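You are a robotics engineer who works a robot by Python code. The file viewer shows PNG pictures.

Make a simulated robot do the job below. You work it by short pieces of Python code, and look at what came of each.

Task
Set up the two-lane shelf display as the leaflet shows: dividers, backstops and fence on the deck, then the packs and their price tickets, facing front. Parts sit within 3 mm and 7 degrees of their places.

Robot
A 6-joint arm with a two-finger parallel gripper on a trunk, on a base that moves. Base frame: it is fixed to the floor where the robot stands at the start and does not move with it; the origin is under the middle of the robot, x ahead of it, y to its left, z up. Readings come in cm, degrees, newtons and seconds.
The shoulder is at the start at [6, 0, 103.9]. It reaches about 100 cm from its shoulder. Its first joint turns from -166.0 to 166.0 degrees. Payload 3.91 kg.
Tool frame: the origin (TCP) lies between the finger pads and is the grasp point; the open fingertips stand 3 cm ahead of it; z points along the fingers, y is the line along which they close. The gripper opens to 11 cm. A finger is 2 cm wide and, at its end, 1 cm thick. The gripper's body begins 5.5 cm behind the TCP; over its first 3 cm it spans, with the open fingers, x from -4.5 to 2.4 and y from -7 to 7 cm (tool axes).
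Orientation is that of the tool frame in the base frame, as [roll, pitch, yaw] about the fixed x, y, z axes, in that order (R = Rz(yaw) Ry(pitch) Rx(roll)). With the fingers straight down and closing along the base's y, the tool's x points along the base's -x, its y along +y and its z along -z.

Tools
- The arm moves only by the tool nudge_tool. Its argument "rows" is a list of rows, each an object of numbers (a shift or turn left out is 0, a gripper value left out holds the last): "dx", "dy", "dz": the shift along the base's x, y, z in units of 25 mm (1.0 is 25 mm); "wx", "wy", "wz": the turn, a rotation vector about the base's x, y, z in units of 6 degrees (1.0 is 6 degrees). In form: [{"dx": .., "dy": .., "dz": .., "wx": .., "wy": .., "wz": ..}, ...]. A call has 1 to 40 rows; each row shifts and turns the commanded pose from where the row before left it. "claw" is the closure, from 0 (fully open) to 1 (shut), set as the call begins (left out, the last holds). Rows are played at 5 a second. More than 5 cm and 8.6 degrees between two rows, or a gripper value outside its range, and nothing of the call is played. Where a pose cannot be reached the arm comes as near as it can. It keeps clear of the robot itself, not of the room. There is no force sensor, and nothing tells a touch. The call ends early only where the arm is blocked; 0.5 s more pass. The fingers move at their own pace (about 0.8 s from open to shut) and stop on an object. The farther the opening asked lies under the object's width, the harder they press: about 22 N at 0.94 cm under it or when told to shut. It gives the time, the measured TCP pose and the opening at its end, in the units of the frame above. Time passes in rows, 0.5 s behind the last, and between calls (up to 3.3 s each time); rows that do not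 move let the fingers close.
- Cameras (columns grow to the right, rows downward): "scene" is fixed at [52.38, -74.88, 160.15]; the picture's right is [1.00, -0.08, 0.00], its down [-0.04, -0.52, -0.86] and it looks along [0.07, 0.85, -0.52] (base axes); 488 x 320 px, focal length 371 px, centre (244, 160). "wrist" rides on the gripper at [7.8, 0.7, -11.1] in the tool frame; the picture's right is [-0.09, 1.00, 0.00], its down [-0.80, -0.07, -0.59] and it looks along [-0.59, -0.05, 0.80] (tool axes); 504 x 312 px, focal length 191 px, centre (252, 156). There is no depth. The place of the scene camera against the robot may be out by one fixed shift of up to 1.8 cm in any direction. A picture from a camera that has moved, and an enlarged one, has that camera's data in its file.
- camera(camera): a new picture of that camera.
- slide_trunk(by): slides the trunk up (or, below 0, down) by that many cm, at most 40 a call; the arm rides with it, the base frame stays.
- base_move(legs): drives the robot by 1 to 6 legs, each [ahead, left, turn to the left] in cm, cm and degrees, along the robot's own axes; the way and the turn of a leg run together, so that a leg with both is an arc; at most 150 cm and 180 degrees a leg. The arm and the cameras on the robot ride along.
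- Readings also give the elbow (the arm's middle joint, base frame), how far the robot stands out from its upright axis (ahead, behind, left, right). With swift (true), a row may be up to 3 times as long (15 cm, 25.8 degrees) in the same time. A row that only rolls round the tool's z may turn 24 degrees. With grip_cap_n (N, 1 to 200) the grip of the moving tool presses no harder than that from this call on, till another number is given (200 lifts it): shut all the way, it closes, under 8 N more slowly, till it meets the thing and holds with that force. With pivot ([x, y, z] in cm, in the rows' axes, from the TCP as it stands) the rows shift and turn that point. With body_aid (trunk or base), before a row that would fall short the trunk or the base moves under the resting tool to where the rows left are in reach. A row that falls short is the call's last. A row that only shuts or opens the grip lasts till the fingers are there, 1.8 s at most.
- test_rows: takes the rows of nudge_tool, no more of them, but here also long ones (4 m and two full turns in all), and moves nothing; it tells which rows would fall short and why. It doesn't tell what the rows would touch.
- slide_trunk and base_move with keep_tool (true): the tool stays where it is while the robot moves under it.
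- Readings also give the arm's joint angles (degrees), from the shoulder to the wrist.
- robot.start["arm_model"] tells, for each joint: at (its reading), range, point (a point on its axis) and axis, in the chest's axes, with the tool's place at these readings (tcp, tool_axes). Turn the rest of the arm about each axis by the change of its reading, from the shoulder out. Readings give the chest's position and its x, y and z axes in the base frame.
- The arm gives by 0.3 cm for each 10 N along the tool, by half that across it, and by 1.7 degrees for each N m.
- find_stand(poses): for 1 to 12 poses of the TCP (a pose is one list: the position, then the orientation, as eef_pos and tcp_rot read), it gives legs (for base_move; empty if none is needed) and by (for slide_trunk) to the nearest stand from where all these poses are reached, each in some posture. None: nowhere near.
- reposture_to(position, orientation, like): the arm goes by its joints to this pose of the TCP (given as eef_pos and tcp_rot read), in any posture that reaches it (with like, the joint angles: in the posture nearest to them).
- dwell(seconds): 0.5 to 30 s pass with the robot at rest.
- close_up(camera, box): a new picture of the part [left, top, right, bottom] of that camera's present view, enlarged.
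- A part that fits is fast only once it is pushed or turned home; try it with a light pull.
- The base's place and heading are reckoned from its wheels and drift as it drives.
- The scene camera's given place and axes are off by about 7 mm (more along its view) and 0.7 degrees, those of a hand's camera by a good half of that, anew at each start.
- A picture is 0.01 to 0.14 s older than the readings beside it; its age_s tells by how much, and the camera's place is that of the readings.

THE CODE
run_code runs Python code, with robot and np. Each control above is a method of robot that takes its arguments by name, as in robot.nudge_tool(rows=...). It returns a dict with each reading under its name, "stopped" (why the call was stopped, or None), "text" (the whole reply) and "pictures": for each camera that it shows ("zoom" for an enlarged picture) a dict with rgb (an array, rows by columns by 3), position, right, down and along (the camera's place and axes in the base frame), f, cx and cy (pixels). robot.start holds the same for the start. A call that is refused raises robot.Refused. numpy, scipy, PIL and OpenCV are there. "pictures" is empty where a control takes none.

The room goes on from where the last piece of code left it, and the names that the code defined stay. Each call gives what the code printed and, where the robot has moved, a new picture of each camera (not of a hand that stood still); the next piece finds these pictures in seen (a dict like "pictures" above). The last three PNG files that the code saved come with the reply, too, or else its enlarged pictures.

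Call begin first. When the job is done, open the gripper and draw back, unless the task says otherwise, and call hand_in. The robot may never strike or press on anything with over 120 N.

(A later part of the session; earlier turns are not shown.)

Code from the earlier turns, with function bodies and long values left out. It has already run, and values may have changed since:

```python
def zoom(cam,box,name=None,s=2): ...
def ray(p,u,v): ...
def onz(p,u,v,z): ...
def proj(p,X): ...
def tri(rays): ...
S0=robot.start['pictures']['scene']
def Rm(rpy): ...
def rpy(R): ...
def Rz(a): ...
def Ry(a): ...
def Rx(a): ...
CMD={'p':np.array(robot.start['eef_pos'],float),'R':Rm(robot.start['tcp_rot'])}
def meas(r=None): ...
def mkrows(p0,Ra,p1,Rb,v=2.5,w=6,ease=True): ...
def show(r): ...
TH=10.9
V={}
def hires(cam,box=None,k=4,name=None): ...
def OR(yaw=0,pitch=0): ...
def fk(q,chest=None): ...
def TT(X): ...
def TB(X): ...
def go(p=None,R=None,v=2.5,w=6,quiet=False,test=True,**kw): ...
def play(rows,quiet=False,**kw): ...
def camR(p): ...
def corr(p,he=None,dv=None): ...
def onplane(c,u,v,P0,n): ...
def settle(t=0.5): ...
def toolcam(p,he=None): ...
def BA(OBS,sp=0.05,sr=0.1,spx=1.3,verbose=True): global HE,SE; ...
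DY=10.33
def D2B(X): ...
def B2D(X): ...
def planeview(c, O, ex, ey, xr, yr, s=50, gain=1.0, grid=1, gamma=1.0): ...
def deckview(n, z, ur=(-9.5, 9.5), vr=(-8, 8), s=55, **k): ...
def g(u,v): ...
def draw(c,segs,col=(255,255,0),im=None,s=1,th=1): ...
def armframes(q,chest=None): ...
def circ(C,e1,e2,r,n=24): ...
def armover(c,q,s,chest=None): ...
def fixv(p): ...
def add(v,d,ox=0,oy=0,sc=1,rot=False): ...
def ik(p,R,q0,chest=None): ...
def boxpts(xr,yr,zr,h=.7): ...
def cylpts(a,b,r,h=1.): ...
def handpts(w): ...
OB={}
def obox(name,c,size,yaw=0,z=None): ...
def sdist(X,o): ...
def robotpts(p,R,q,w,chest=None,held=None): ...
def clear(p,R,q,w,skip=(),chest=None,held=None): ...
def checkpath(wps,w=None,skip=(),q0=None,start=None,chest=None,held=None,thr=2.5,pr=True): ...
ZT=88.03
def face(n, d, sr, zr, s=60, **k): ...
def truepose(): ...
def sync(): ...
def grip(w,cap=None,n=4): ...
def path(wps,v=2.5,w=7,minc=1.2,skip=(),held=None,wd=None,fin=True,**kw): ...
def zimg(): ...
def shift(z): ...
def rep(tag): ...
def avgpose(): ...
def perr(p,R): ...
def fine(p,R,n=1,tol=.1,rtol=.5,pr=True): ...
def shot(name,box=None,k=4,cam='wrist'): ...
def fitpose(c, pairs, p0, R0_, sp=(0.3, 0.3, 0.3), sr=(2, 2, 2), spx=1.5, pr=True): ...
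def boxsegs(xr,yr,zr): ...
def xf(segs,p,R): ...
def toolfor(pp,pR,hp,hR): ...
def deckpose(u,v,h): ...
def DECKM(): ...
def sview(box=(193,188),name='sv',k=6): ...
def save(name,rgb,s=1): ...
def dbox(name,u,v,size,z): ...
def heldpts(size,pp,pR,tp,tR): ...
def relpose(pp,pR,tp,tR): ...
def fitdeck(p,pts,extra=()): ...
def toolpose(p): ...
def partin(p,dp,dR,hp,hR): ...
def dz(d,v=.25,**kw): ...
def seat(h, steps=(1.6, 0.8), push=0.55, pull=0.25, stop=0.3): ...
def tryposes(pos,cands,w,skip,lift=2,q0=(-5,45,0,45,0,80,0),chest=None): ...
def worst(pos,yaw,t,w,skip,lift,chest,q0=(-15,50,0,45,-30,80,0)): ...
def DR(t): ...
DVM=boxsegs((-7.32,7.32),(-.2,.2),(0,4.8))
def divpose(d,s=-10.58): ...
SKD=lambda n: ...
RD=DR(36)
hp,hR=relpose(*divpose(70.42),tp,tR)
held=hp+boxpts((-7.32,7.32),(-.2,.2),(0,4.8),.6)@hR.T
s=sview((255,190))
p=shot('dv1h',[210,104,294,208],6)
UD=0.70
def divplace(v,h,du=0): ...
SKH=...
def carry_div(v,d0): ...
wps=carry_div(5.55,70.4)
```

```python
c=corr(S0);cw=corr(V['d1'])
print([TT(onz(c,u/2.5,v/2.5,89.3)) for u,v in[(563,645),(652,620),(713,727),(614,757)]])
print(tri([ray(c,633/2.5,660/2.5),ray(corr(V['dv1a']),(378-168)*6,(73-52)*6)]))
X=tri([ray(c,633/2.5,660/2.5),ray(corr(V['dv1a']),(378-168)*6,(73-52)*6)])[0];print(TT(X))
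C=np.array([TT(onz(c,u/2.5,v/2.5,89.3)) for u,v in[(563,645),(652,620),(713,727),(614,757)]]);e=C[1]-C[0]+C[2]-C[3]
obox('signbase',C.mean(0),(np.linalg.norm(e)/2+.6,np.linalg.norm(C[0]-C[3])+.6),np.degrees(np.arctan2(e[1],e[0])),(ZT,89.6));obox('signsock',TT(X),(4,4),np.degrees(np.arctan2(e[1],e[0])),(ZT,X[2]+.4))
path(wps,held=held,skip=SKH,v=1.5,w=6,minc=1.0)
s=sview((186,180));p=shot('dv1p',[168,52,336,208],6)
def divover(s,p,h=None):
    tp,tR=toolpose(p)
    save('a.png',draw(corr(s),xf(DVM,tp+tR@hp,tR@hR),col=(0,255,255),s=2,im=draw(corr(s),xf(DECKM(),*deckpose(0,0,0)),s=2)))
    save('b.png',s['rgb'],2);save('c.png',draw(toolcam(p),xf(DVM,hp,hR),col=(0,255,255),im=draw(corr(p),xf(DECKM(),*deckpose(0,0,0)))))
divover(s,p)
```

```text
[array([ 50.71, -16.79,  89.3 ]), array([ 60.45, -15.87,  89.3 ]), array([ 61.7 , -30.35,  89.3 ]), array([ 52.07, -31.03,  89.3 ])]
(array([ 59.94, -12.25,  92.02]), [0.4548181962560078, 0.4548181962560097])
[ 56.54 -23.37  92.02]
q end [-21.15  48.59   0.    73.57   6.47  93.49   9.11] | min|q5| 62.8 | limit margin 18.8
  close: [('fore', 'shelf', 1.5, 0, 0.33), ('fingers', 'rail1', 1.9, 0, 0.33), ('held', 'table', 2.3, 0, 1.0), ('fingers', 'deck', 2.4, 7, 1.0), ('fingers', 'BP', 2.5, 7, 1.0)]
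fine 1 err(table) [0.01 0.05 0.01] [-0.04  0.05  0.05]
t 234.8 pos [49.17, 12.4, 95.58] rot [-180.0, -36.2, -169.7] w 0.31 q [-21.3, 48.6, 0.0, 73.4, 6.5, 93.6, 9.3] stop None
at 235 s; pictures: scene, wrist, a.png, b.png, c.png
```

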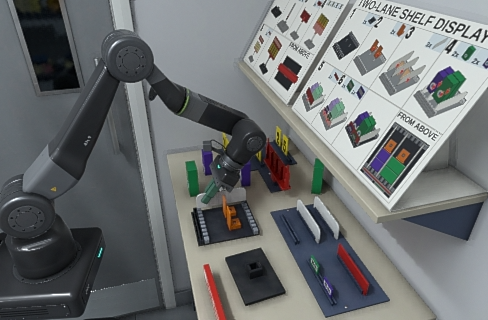

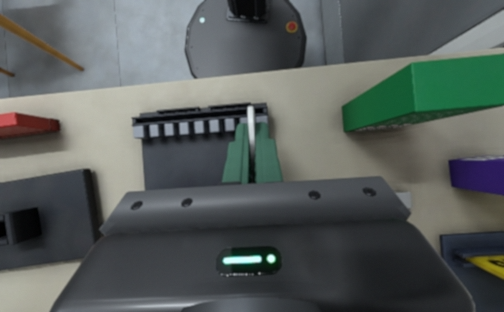

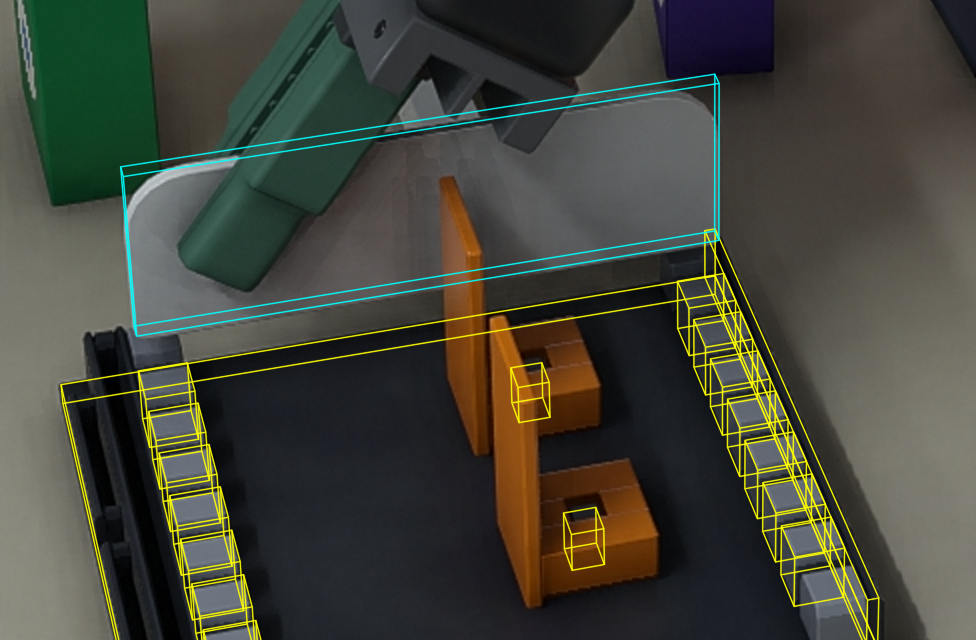

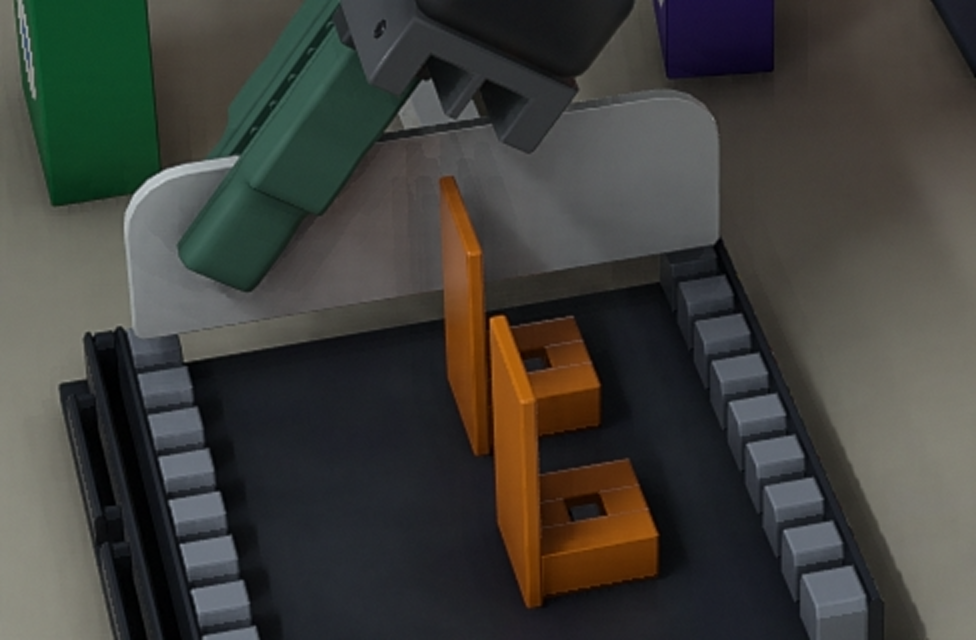

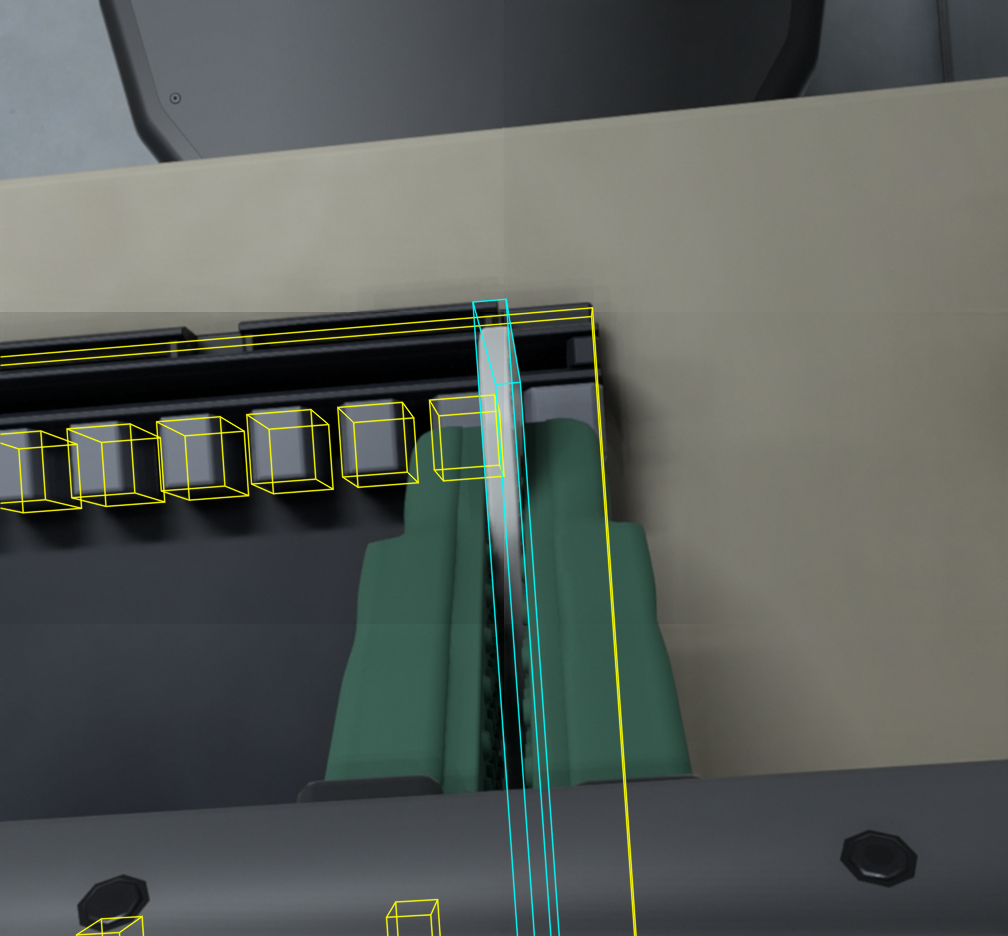

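```python
dz(-.7);dz(-.4);e=dz(-.4)
s=sview((186,180));tp,tR=avgpose()
save('a.png',draw(corr(s),xf(DVM,tp+tR@hp,tR@hR),col=(0,255,255),s=2));save('b.png',s['rgb'],2)
```

```text
dz -0.7 z cmd 94.9 err(deck) [ 0.05  0.09 -0.06] [-0.03 -0.02 -0.02] w 0.31
dz -0.4 z cmd 94.5 err(deck) [ 0.1   0.11 -0.02] [-0.07  0.01  0.06] w 0.31
dz -0.4 z cmd 94.1 err(deck) [ 0.04 -0.   -0.03] [-0.03  0.03 -0.01] w 0.31
at 239 s; pictures: scene, wrist, a.png, b.png
```

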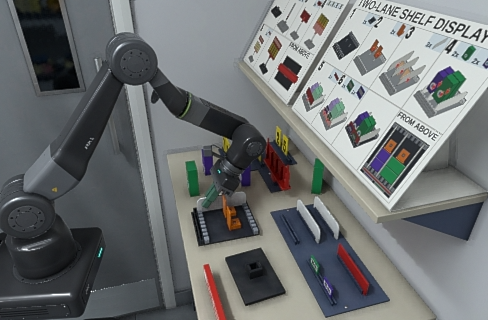

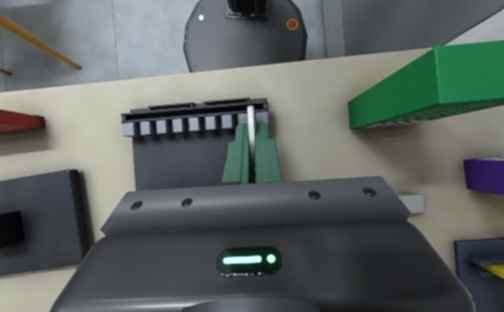

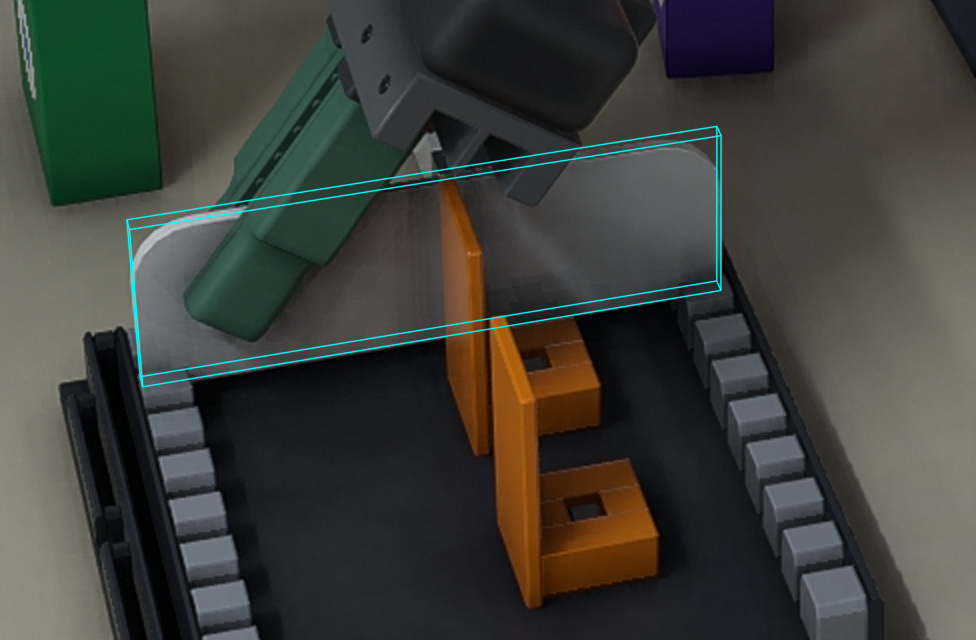

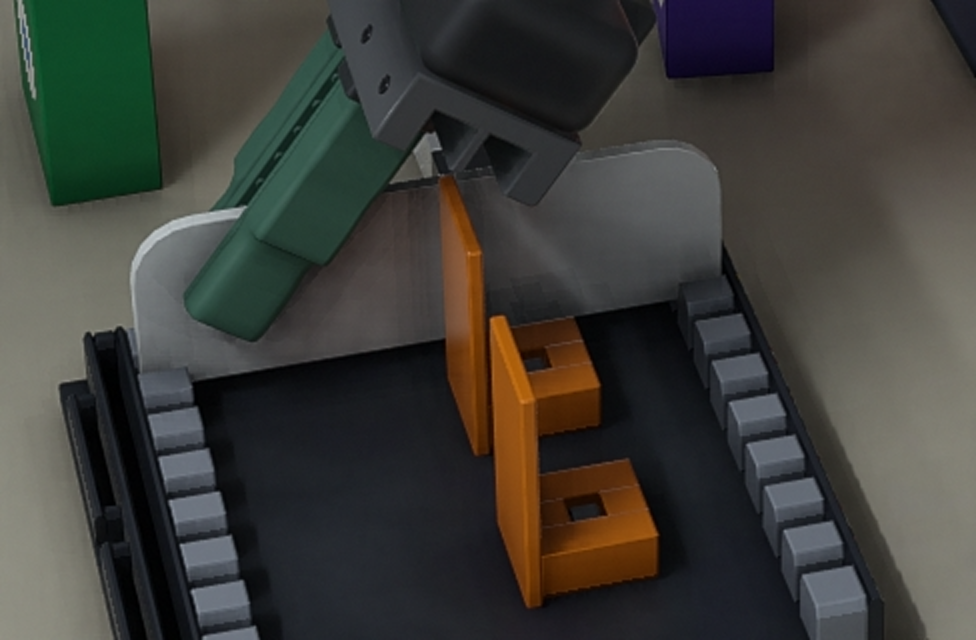

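```python
def home(h,push=.5,pull=.3):
    # h: reckoned height over the seat
    if h>.6: dz(.5-h);h=.5
    e0=dz(-h);e=dz(-push)
    dz(e);e2=dz(pull);dz(-pull)
    print('stopped',round(e-push,2),'over reckoned seat; pull lag',round(e2,2))
home(1.0)
s=sview((186,180));tp,tR=avgpose()
save('a.png',draw(corr(s),xf(DVM,*deckpose(UD,5.55,0)),col=(0,255,255),s=2));save('b.png',s['rgb'],2)
```

```text
dz -0.5 z cmd 93.6 err(deck) [ 0.04  0.09 -0.04] [-0.06 -0.02  0.1 ] w 0.31
dz -0.5 z cmd 93.1 err(deck) [-0.03  0.1   0.33] [0.01 0.08 0.04] w 0.31
dz -0.5 z cmd 92.6 err(deck) [-0.02  0.08  0.82] [0.03 0.01 0.04] w 0.31
dz 0.82 z cmd 93.42 err(deck) [0.   0.1  0.07] [-0.06  0.12 -0.  ] w 0.31
dz 0.3 z cmd 93.72 err(deck) [-0.01  0.04  0.  ] [-0.05  0.12 -0.05] w 0.31
dz -0.3 z cmd 93.42 err(deck) [-0.08  0.16 -0.04] [-0.   0.1  0. ] w 0.31
stopped 0.32 over reckoned seat; pull lag 0.0
at 247 s; pictures: scene, wrist, a.png, b.png
```

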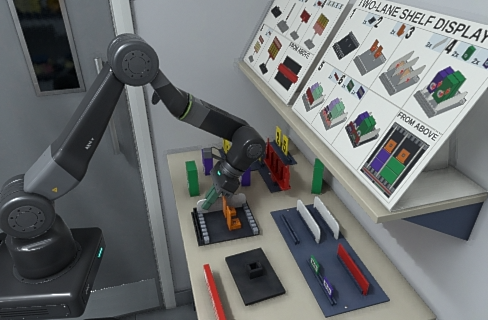

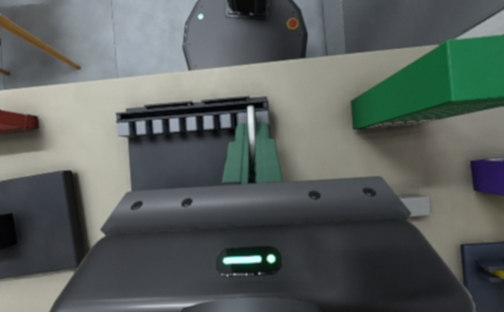

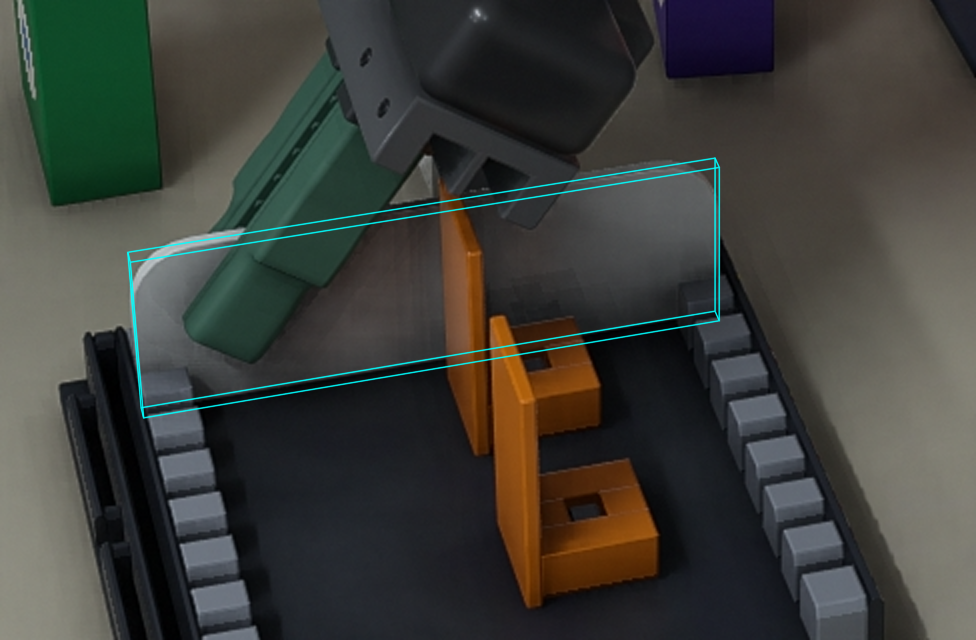

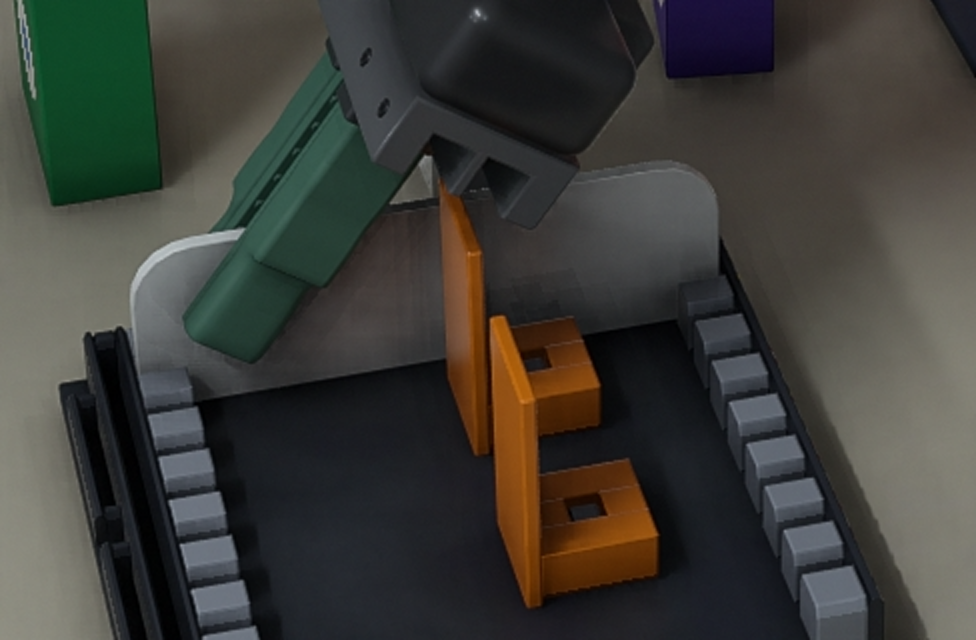

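```python
dz(-.1)
grip(1.4)
dbox('DL',UD,5.55,(14.65,.4),(0,5.1))
Rn=CMD['R'];go(CMD['p']-Rn[:,2]*5,v=1,quiet=True)
grip(0)
def touch(xy,R,z0,z1,step=.3,skip=()):
    path([(np.r_[xy,max(z0+3,CMD['p'][2])],R),(np.r_[xy,z0],R)],skip=skip,minc=.4,v=2)
    zs=[]
    while CMD['p'][2]>z1:
        e=dz(-step,v=.15)
        if e>.12: zs.append(CMD['p'][2]+e)
        if e>.4: break
    go(np.r_[xy,z0],v=.5,quiet=True,test=False)
    print('contact TCP z',np.round(zs,2));return zs
go(CMD['p']+[0,0,3],quiet=True)
touch(D2B([-2.8,-1,0])[:2],OR(0,0),92.3,91,skip=(('fingers','deck'),('fingers','table')))
```

```text
dz -0.1 z cmd 93.32 err(deck) [0.06 0.07 0.09] [0.05 0.18 0.05] w 0.31
width 1.43
width 0.0
q end [-15.68  36.9    0.    97.14   0.08  45.97   4.72] | min|q5| 46.0 | limit margin 18.2
  close: [('fore', 'shelf', 1.1, 0, 0.12)]
fine 0 err(table) [0.06 0.03 0.01] [ 0.13  0.03 -0.04]
t 257.4 pos [50.52, 5.99, 92.27] rot [179.9, -0.1, -169.2] w 0.0 q [-15.9, 36.9, 0.0, 96.8, 0.2, 46.3, 4.9] stop None
dz -0.3 z cmd 92.0 err(deck) [ 0.14 -0.02  0.06] [ 0.12  0.04 -0.03] w 0.0
dz -0.3 z cmd 91.7 err(deck) [0.16 0.02 0.14] [ 0.18 -0.03 -0.04] w 0.0
dz -0.3 z cmd 91.4 err(deck) [0.17 0.01 0.44] [ 0.04 -0.09 -0.01] w 0.0
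contact TCP z [91.84 91.84]
at 262 s; pictures: scene, wrist
```

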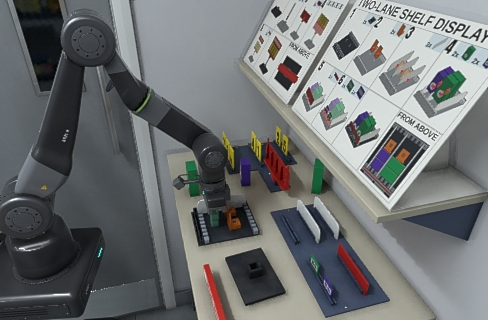

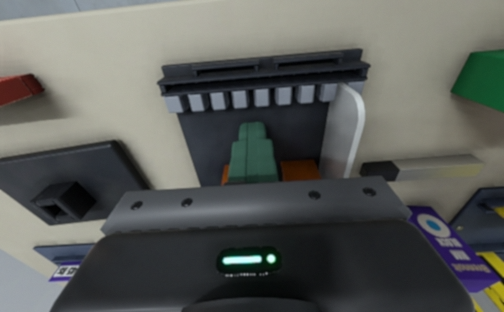

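```python
path([(CMD['p']+[0,0,7],CMD['R'])],skip=(('fingers','deck'),('fingers','table')),fin=False,minc=.8)
def press(xy,R,z0,comp=1.0,skip=(),hover=2.5):
    path([(np.r_[xy,z0+hover],R),(np.r_[xy,z0],R)],skip=skip,minc=.4,v=2)
    zs=[]
    for i in range(9):
        e=dz(-.3,v=.15)
        if e>.12: zs.append(CMD['p'][2]+e)
        if e>comp: break
    go(np.r_[xy,z0+hover],v=.6,quiet=True,test=False)
    print('contact TCP z',np.round(zs,2));return zs
press(D2B([-1.6,5.55,0])[:2],OR(90,0),97.0,skip=(('fingers','DL'),))
press(D2B([3.6,5.55,0])[:2],OR(90,0),97.0,skip=(('fingers','DL'),))
```

```text
q end [-15.74  29.74   0.    93.48   0.07  56.79   4.8 ] | min|q5| 48.4 | limit margin 55.7
  close: []
t 263.6 pos [50.61, 5.95, 99.12] rot [179.9, 0.0, -169.2] w 0.0 q [-15.9, 29.9, 0.0, 93.5, 0.2, 56.6, 4.9] stop None
q end [-23.73  33.29   0.    92.44   0.07  54.27 -77.21] | min|q5| 54.3 | limit margin 57.0
  close: [('fingers', 'BP', 1.4, 1, 1.0)]
fine 1 err(table) [ 0.07  0.04 -0.05] [0.05 0.43 0.01]
t 269.0 pos [50.59, 12.66, 96.97] rot [179.6, 0.0, -79.1] w 0.0 q [-23.8, 33.4, 0.0, 92.3, 0.2, 54.7, -77.1] stop None
dz -0.3 z cmd 96.7 err(deck) [-0.02 -0.06  0.03] [ 0.1   0.43 -0.01] w 0.0
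dz -0.3 z cmd 96.4 err(deck) [-0.01  0.04  0.28] [ 0.05  0.3  -0.13] w 0.0
dz -0.3 z cmd 96.1 err(deck) [-0.07 -0.01  0.56] [ 0.    0.03 -0.15] w 0.0
dz -0.3 z cmd 95.8 err(deck) [-0.08 -0.02  0.86] [ 0.   -0.01 -0.14] w 0.0
dz -0.3 z cmd 95.5 err(deck) [-0.03  0.08  1.14] [-0.01 -0.1  -0.1 ] w 0.0
contact TCP z [96.68 96.66 96.66 96.64]
q end [-22.38  38.69   0.    82.96   0.07  58.36 -78.56] | min|q5| 58.4 | limit margin 53.2
  close: [('fingers', 'BP', 1.4, 1, 1.0)]
fine 0 err(table) [-0.07 -0.05 -0.01] [ 0.02  0.37 -0.06]
t 279.6 pos [55.5, 13.38, 96.95] rot [179.6, 0.0, -79.2] w 0.0 q [-22.4, 38.6, 0.0, 83.2, 0.1, 58.5, -78.4] stop None
dz -0.3 z cmd 96.7 err(deck) [-0.12 -0.   -0.07] [ 0.02  0.39 -0.01] w 0.0
dz -0.3 z cmd 96.4 err(deck) [-0.08 -0.09  0.19] [ 0.03  0.1  -0.  ] w 0.0
dz -0.3 z cmd 96.1 err(deck) [-0.09 -0.07  0.49] [ 0.03  0.02 -0.  ] w 0.0
dz -0.3 z cmd 95.8 err(deck) [-0.08 -0.    0.81] [ 0.07 -0.01  0.  ] w 0.0
dz -0.3 z cmd 95.5 err(deck) [-0.09 -0.    1.11] [ 0.07 -0.05 -0.05] w 0.0
contact TCP z [96.59 96.59 96.61 96.61]
at 287 s; pictures: scene, wrist
```

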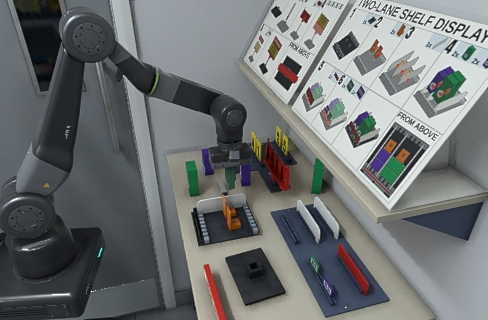

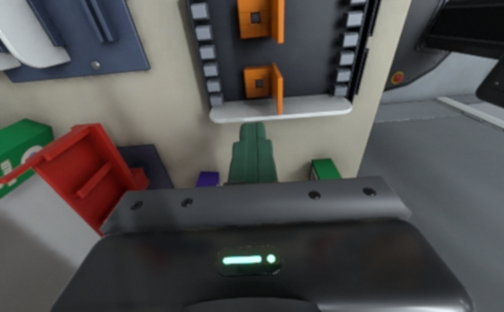

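```python
H0=.21
pg=D2B([-2.2,5.55,94.2])
path([(D2B([-2.2,5.55,99.5]),OR(DY-TH,0))],skip=(('fingers','DL'),))
grip(2.0)
path([(pg,OR(DY-TH,0))],skip=(('fingers','DL'),),minc=.8,v=1.5)
grip(0,n=6);dz(0.0001)
s1=sview((186,180))['rgb']
dz(.3);s2=sview((186,180))['rgb'];dz(-.3);dz(-.2);dz(.2)
save('a.png',np.vstack([s1[40:240],s2[40:240]]),2)
```

```text
q end [-23.85  30.51   0.    92.25   0.07  57.25  13.48] | min|q5| 57.2 | limit margin 53.7
  close: [('fingers', 'BP', 1.7, 0, 0.37)]
fine 1 err(table) [-0.1   0.01 -0.03] [ 0.21 -0.14  0.2 ]
t 292.3 pos [49.81, 12.49, 99.48] rot [179.8, 0.1, -169.5] w 0.0 q [-24.1, 30.3, 0.0, 92.3, 0.2, 57.2, 13.5] stop None
width 1.99
q end [-23.84  35.72   0.    94.89   0.08  49.4   13.46] | min|q5| 49.4 | limit margin 57.1
  close: [('fingers', 'deck', 1.0, 0, 1.0), ('fingers', 'BP', 2.0, 0, 1.0)]
fine 1 err(table) [-0.01  0.02 -0.04] [ 0.09 -0.09  0.23]
t 296.5 pos [49.89, 12.54, 94.08] rot [179.9, 0.0, -169.5] w 1.99 q [-24.0, 35.5, 0.0, 95.0, 0.2, 49.4, 13.4] stop None
width 0.29
dz 0.0 z cmd 94.2 err(deck) [ 0.02 -0.05 -0.03] [ 0.09 -0.06  0.23] w 0.29
dz 0.3 z cmd 94.5 err(deck) [-0.07  0.04 -0.03] [ 0.07 -0.01  0.18] w 0.29
dz -0.3 z cmd 94.2 err(deck) [-0.09  0.05 -0.01] [ 0.14 -0.04  0.22] w 0.29
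dz -0.2 z cmd 94.0 err(deck) [-0.   -0.01  0.2 ] [ 0.2  -0.02  0.17] w 0.29
dz 0.2 z cmd 94.2 err(deck) [-0.03 -0.02  0.01] [0.2  0.04 0.16] w 0.29
at 304 s; pictures: scene, wrist, a.png
```

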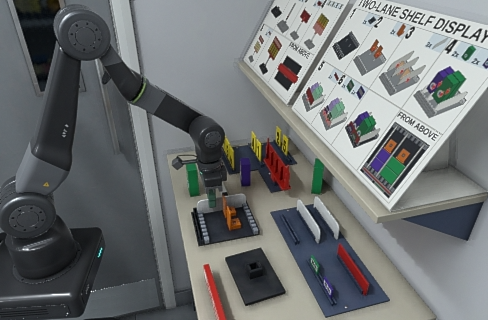

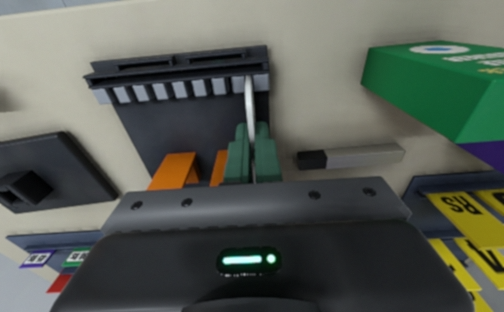

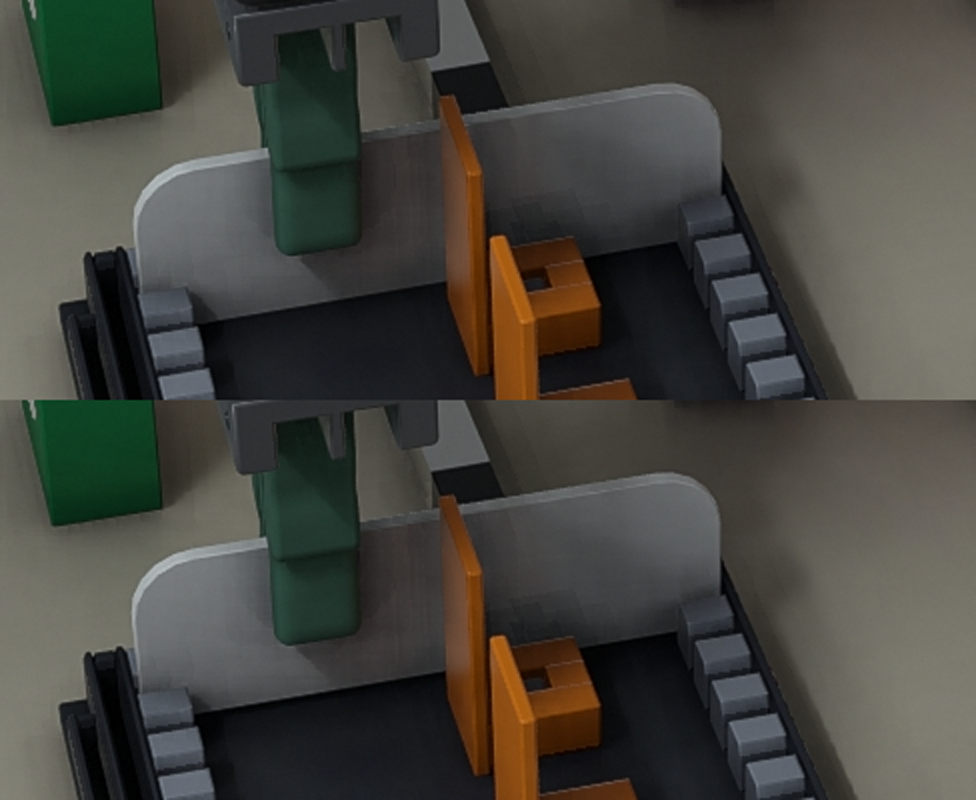

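```python
grip(2.2)
dbox('deck',0,0,(16.8,14.3),(-.6,1.52));dbox('DL',UD,5.55,(14.65,.4),(0,5.0));dbox('BG',1.01,-2.385,(.4,3.2),(0,6.2));dbox('BP',1.01,3.17,(.4,3.2),(0,6.2))
path([(D2B([-2.2,5.55,101]),OR(DY-TH,0))],skip=(('fingers','DL'),),fin=False,minc=.9)
d=75.92
pre=[(TB([52,-6,103]),DR(15)),(TB([58,-12,100]),DR(47)),(TB([63,-12,97.4]),DR(47))]
for sA,zA,tA in[(-12,97.3,47),(-14.5,97.3,45),(-11,97.2,46),(-12.5,97.1,44)]:
    print(sA,zA,tA)
    checkpath(pre[:2]+[(TB([63,sA,zA]),DR(tA)),(TB([d,sA,zA]),DR(tA)),(TB([d,-14.2,94.6]),DR(36)),(TB([d,-11,94.6]),DR(36)),(TB([d,-11,93.1]),DR(36))],skip=SKD('D2')+(('body','D2'),),thr=2)
```

```text
width 2.22
q end [-23.84  29.21   0.    91.26   0.07  59.53  13.47] | min|q5| 51.4 | limit margin 55.5
  close: [('fingers', 'BP', 2.0, 0, 0.2), ('fingers', 'deck', 2.4, 0, 0.2)]
t 306.8 pos [49.74, 12.52, 100.84] rot [179.9, -0.1, -169.5] w 2.22 q [-24.0, 29.0, 0.0, 91.4, 0.2, 59.6, 13.4] stop None
-12 97.3 47
q end [-16.78  66.74   0.    47.97 -37.51  73.52 -70.47] | min|q5| 60.5 | limit margin 36.6
  close: [('fore', 'redpR', 1.1, 4, 1.0), ('fore', 'shelf', 1.3, 3, 0.89), ('body', 'D3', 1.5, 6, 1.0), ('fore', 'red', 1.6, 6, 1.0), ('body', 'redpR', 1.7, 6, 1.0)]
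-14.5 97.3 45
q end [-16.78  66.74   0.    47.97 -37.51  73.52 -70.47] | min|q5| 60.5 | limit margin 38.6
  close: [('fore', 'shelf', 0.8, 3, 0.89), ('fore', 'redpR', 1.1, 4, 1.0), ('body', 'D3', 1.5, 6, 1.0), ('fore', 'red', 1.6, 6, 1.0), ('body', 'redpR', 1.7, 6, 1.0)]
-11 97.2 46
q end [-16.78  66.74   0.    47.97 -37.51  73.52 -70.47] | min|q5| 60.5 | limit margin 36.3
  close: [('fore', 'redpR', 1.1, 4, 1.0), ('fore', 'shelf', 1.2, 3, 0.89), ('body', 'redpR', 1.2, 3, 0.56), ('body', 'D3', 1.5, 6, 1.0), ('fore', 'red', 1.6, 6, 1.0)]
-12.5 97.1 44
q end [-16.78  66.74   0.    47.97 -37.51  73.52 -70.47] | min|q5| 60.5 | limit margin 37.7
  close: [('fore', 'shelf', 0.8, 3, 0.89), ('fore', 'redpR', 1.1, 4, 1.0), ('body', 'D3', 1.5, 6, 1.0), ('fore', 'red', 1.6, 6, 1.0), ('body', 'redpR', 1.7, 6, 1.0)]
at 307 s; pictures: scene, wrist
```

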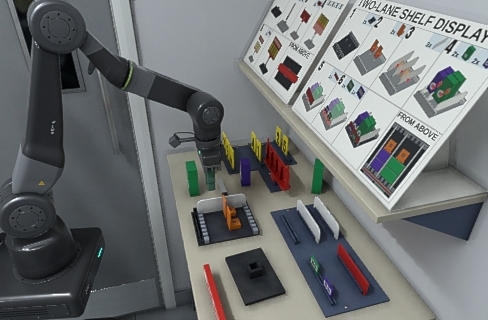

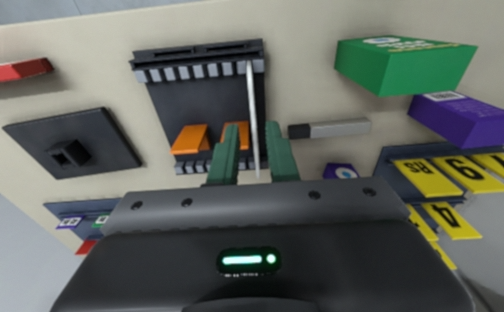

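```python
checkpath(pre[:2]+[(TB([63,-12.3,97.2]),DR(47)),(TB([d,-12.3,97.2]),DR(47)),(TB([d,-13.4,94.7]),DR(36)),(TB([d,-10.3,94.7]),DR(36)),(TB([d,-11,93.1]),DR(36))],skip=SKD('D2')+(('body','D2'),),thr=2)
path(pre[:2]+[(TB([63,-12.3,97.2]),DR(47)),(TB([d,-12.3,97.2]),DR(47))],skip=SKD('D2'),v=2)
p=shot('dv2a',[168,52,336,208],6)
save('a.png',draw(corr(p),xf(DVM,*divpose(81.42))+xf(DVM,*divpose(75.92))))
```

```text
q end [-16.78  66.74   0.    47.97 -37.51  73.52 -70.47] | min|q5| 60.5 | limit margin 36.9
  close: [('fore', 'shelf', 1.4, 4, 0.33), ('body', 'redpR', 1.5, 5, 1.0), ('body', 'D3', 1.5, 6, 1.0), ('fore', 'red', 1.6, 6, 1.0), ('fore', 'redpR', 1.7, 4, 1.0)]
q end [-17.46  65.91   0.    48.51 -47.88  78.11 -67.6 ] | min|q5| 60.5 | limit margin 36.9
  close: [('fore', 'shelf', 1.4, 3, 0.89), ('fore', 'red', 2.2, 3, 1.0), ('body', 'redpR', 2.5, 3, 0.89)]
fine 0 err(table) [-0.09 -0.   -0.08] [ 0.13  0.01 -0.24]
t 316.3 pos [76.79, 2.22, 97.13] rot [-179.9, -46.9, -79.4] w 2.22 q [-17.5, 65.5, 0.0, 49.0, -47.8, 78.2, -67.3] stop None
at 316 s; pictures: scene, wrist, a.png
```

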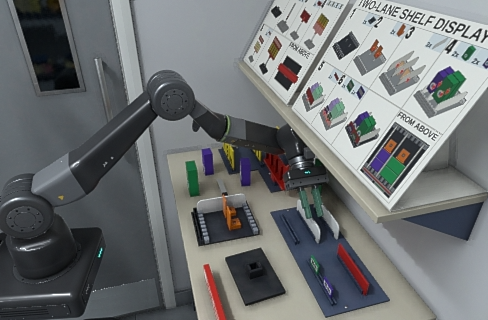

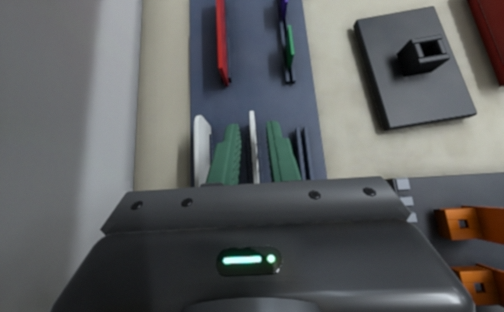

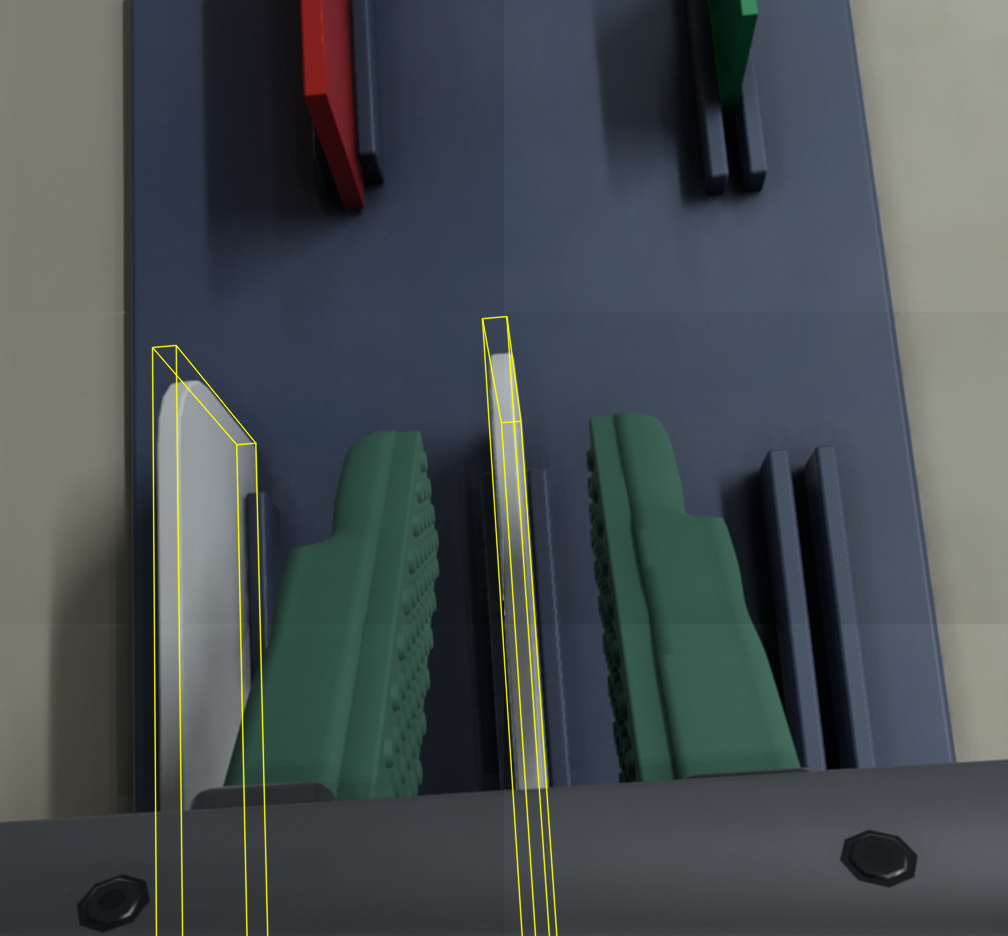

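```python
def slide_regrip(n,d):
    global hp,hR,held
    sk=SKD(n)+(('body',n),)
    path([(TB([d,-13.4,94.7]),RD)],skip=sk,v=1,w=3)
    grip(0,n=6);dz(.08)
    go(CMD['p']+TB([0,3.1,0]),v=.5,quiet=True);settle();print(perr(CMD['p'],RD));dz(-.08)
    grip(1.6)
    pg=TB([d,-11.1,93.1]);path([(pg,RD)],skip=sk,v=.6)
    grip(0,n=6);settle()
    tp,tR=avgpose();tp=(tp+pg)/2
    hp,hR=relpose(*divpose(d,-7.48),tp,tR);hp[1]=.04;print(hp,rpy(hR))
    OB.pop(n);held=hp+boxpts((-7.32,7.32),(-.2,.2),(0,4.8),.6)@hR.T
    dz(1.65,v=.4)
    s=sview((255,190));save('a.png',s['rgb'],2)
    p=shot(n+'h',[210,104,294,208],6);save('b.png',np.hstack([draw(toolcam(q),xf(DVM,hp,hR)) for q in(V['dv1g'],p)]))
slide_regrip('D2',75.92)
```

```text
q end [-14.81  65.2    0.    48.12 -37.63  73.53 -72.84] | min|q5| 73.5 | limit margin 38.6
  close: [('fore', 'shelf', 1.4, 0, 0.33), ('fore', 'redpR', 1.7, 0, 1.0)]
fine 1 err(table) [ 0.01  0.04 -0.03] [-0.13  0.3  -0.27]
t 319.4 pos [77.06, 1.22, 94.66] rot [179.7, -36.2, -79.2] w 2.22 q [-15.0, 65.3, 0.0, 47.7, -37.7, 74.1, -72.7] stop None
width 0.28
dz 0.08 z cmd 94.78 err(deck) [ 0.    0.01 -0.1 ] [-0.15  0.33 -0.27] w 0.28
(array([ 0.  ,  0.08, -0.01]), array([-0.21,  0.33, -0.28]))
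dz -0.08 z cmd 94.7 err(deck) [0.01 0.07 0.02] [-0.18  0.22 -0.19] w 0.28
width 1.64
q end [-16.71  66.33   0.    48.5  -37.54  73.39 -70.45] | min|q5| 73.4 | limit margin 40.8
  close: [('body', 'D3', 1.5, 0, 1.0), ('fore', 'red', 1.6, 0, 1.0), ('fore', 'redpR', 1.7, 0, 1.0), ('body', 'redpR', 1.8, 0, 1.0), ('fore', 'shelf', 2.3, 0, 0.5), ('body', 'red', 2.4, 0, 0.5)]
fine 0 err(table) [0.04 0.03 0.06] [-0.19  0.35 -0.26]
t 329.3 pos [76.6, 3.48, 93.11] rot [179.5, -36.2, -79.2] w 1.64 q [-16.9, 66.5, 0.0, 47.9, -37.6, 74.1, -70.4] stop None
width 0.36
[-5.59  0.04  1.48] [179.33  36.25 179.68]
dz 1.65 z cmd 94.75 err(deck) [ 0.04  0.05 -0.01] [-0.3   0.44 -0.28] w 0.36
at 334 s; pictures: scene, wrist, a.png, b.png
```

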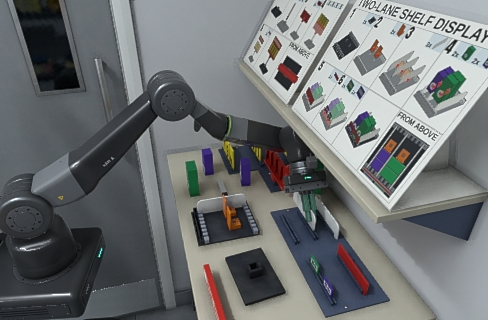

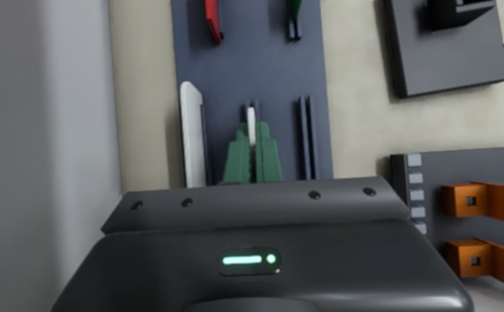

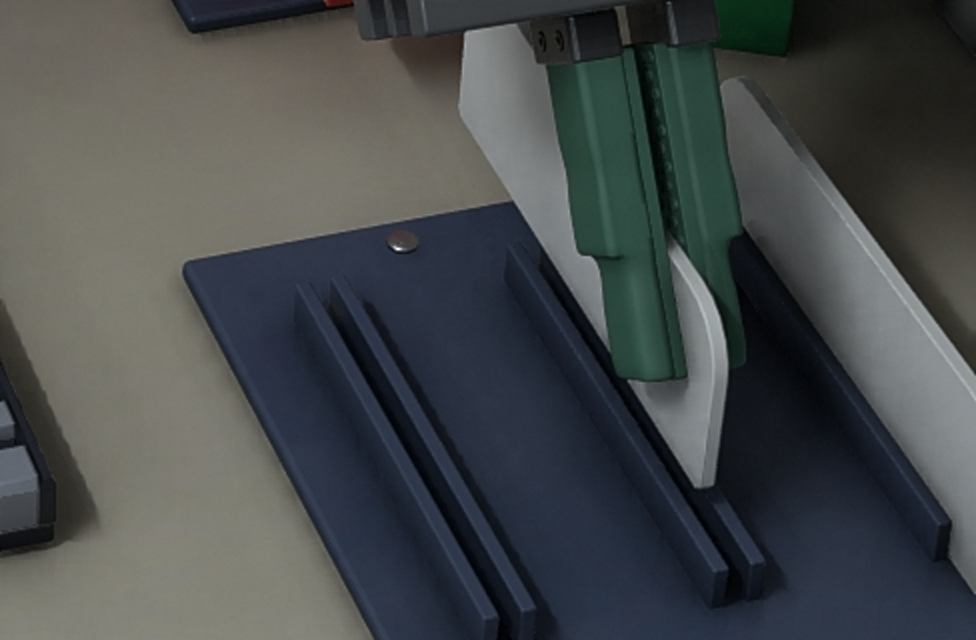

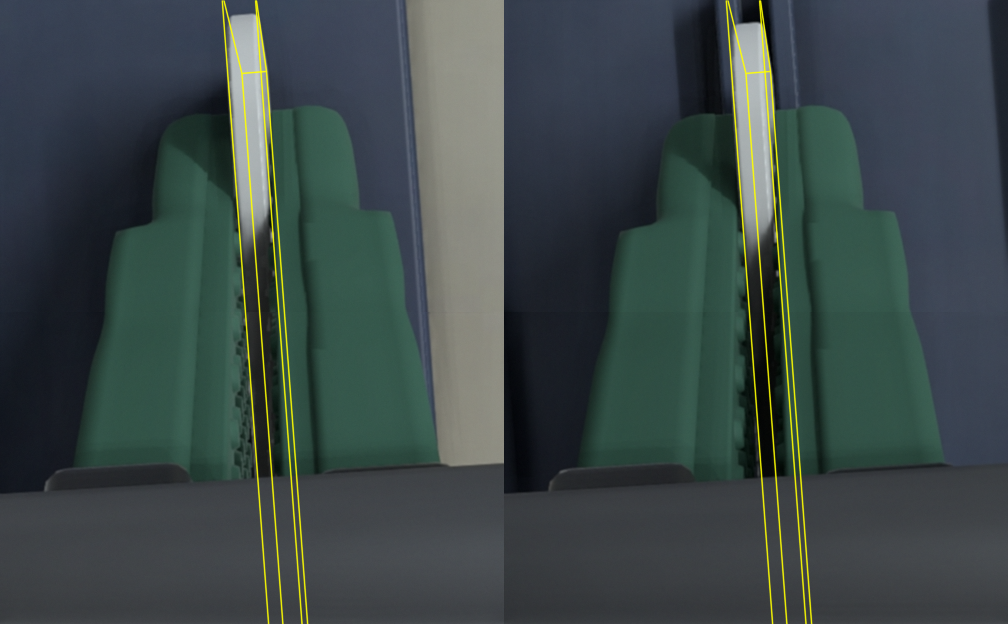

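```python
hR=Rm([180,36.25,180]);hp=hp+hR@[.1,0,0];hp[1]=.04
held=hp+boxpts((-7.32,7.32),(-.2,.2),(0,4.8),.6)@hR.T
def carry_div(v):
    c=TT(CMD['p'])
    return [(TB([67,c[1]-.5,c[2]]),RD),(TB([64,c[1]-1.5,c[2]+1.6]),RD),(TB([62,c[1]-2,c[2]+4]),RD),(TB([58,c[1]-2,102]),RD),divplace(v,8.5,-6),divplace(v,7.5,-5),divplace(v,2.8,-1),divplace(v,2.5)]
wps=carry_div(.79)
checkpath(wps[:6],held=held,skip=SKH[:4])
path(wps,held=held,skip=SKH,v=1.5,w=6,minc=1.0)
s=sview((186,180));p=shot('dv2p',[168,52,336,208],6);divover(s,p)
```

```text
q end [-16.92  38.93   0.    82.31   3.95  94.83   5.62] | min|q5| 63.2 | limit margin 19.3
  close: [('held', 'BP', 1.4, 5, 1.0), ('fore', 'shelf', 1.5, 0, 0.17), ('held', 'BG', 1.9, 5, 1.0), ('fingers', 'rail1', 1.9, 0, 0.5), ('fingers', 'rail2', 1.9, 0, 0.17), ('held', 'redpR', 2.1, 0, 0.17), ('held', 'red', 2.2, 0, 0.17), ('held', 'table', 2.3, 0, 0.83), ('body', 'redpR', 2.4, 0, 0.17)]
q end [-16.35  48.33   0.    74.49   3.6   93.28   5.03] | min|q5| 63.2 | limit margin 19.3
  close: [('fore', 'shelf', 1.5, 0, 0.17), ('fingers', 'rail1', 1.9, 0, 0.5), ('fingers', 'rail2', 1.9, 0, 0.17), ('held', 'redpR', 2.1, 0, 0.17), ('held', 'red', 2.2, 0, 0.17), ('held', 'table', 2.3, 0, 0.83), ('body', 'redpR', 2.4, 0, 0.17), ('fingers', 'deck', 2.5, 7, 1.0)]
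fine 1 err(table) [-0.1  -0.05 -0.07] [ 0.37 -0.13 -0.12]
t 349.1 pos [49.88, 7.47, 95.54] rot [179.5, -36.2, -169.5] w 0.36 q [-16.4, 48.2, 0.0, 74.5, 4.0, 93.2, 5.1] stop None
at 349 s; pictures: scene, wrist, a.png, b.png, c.png
```

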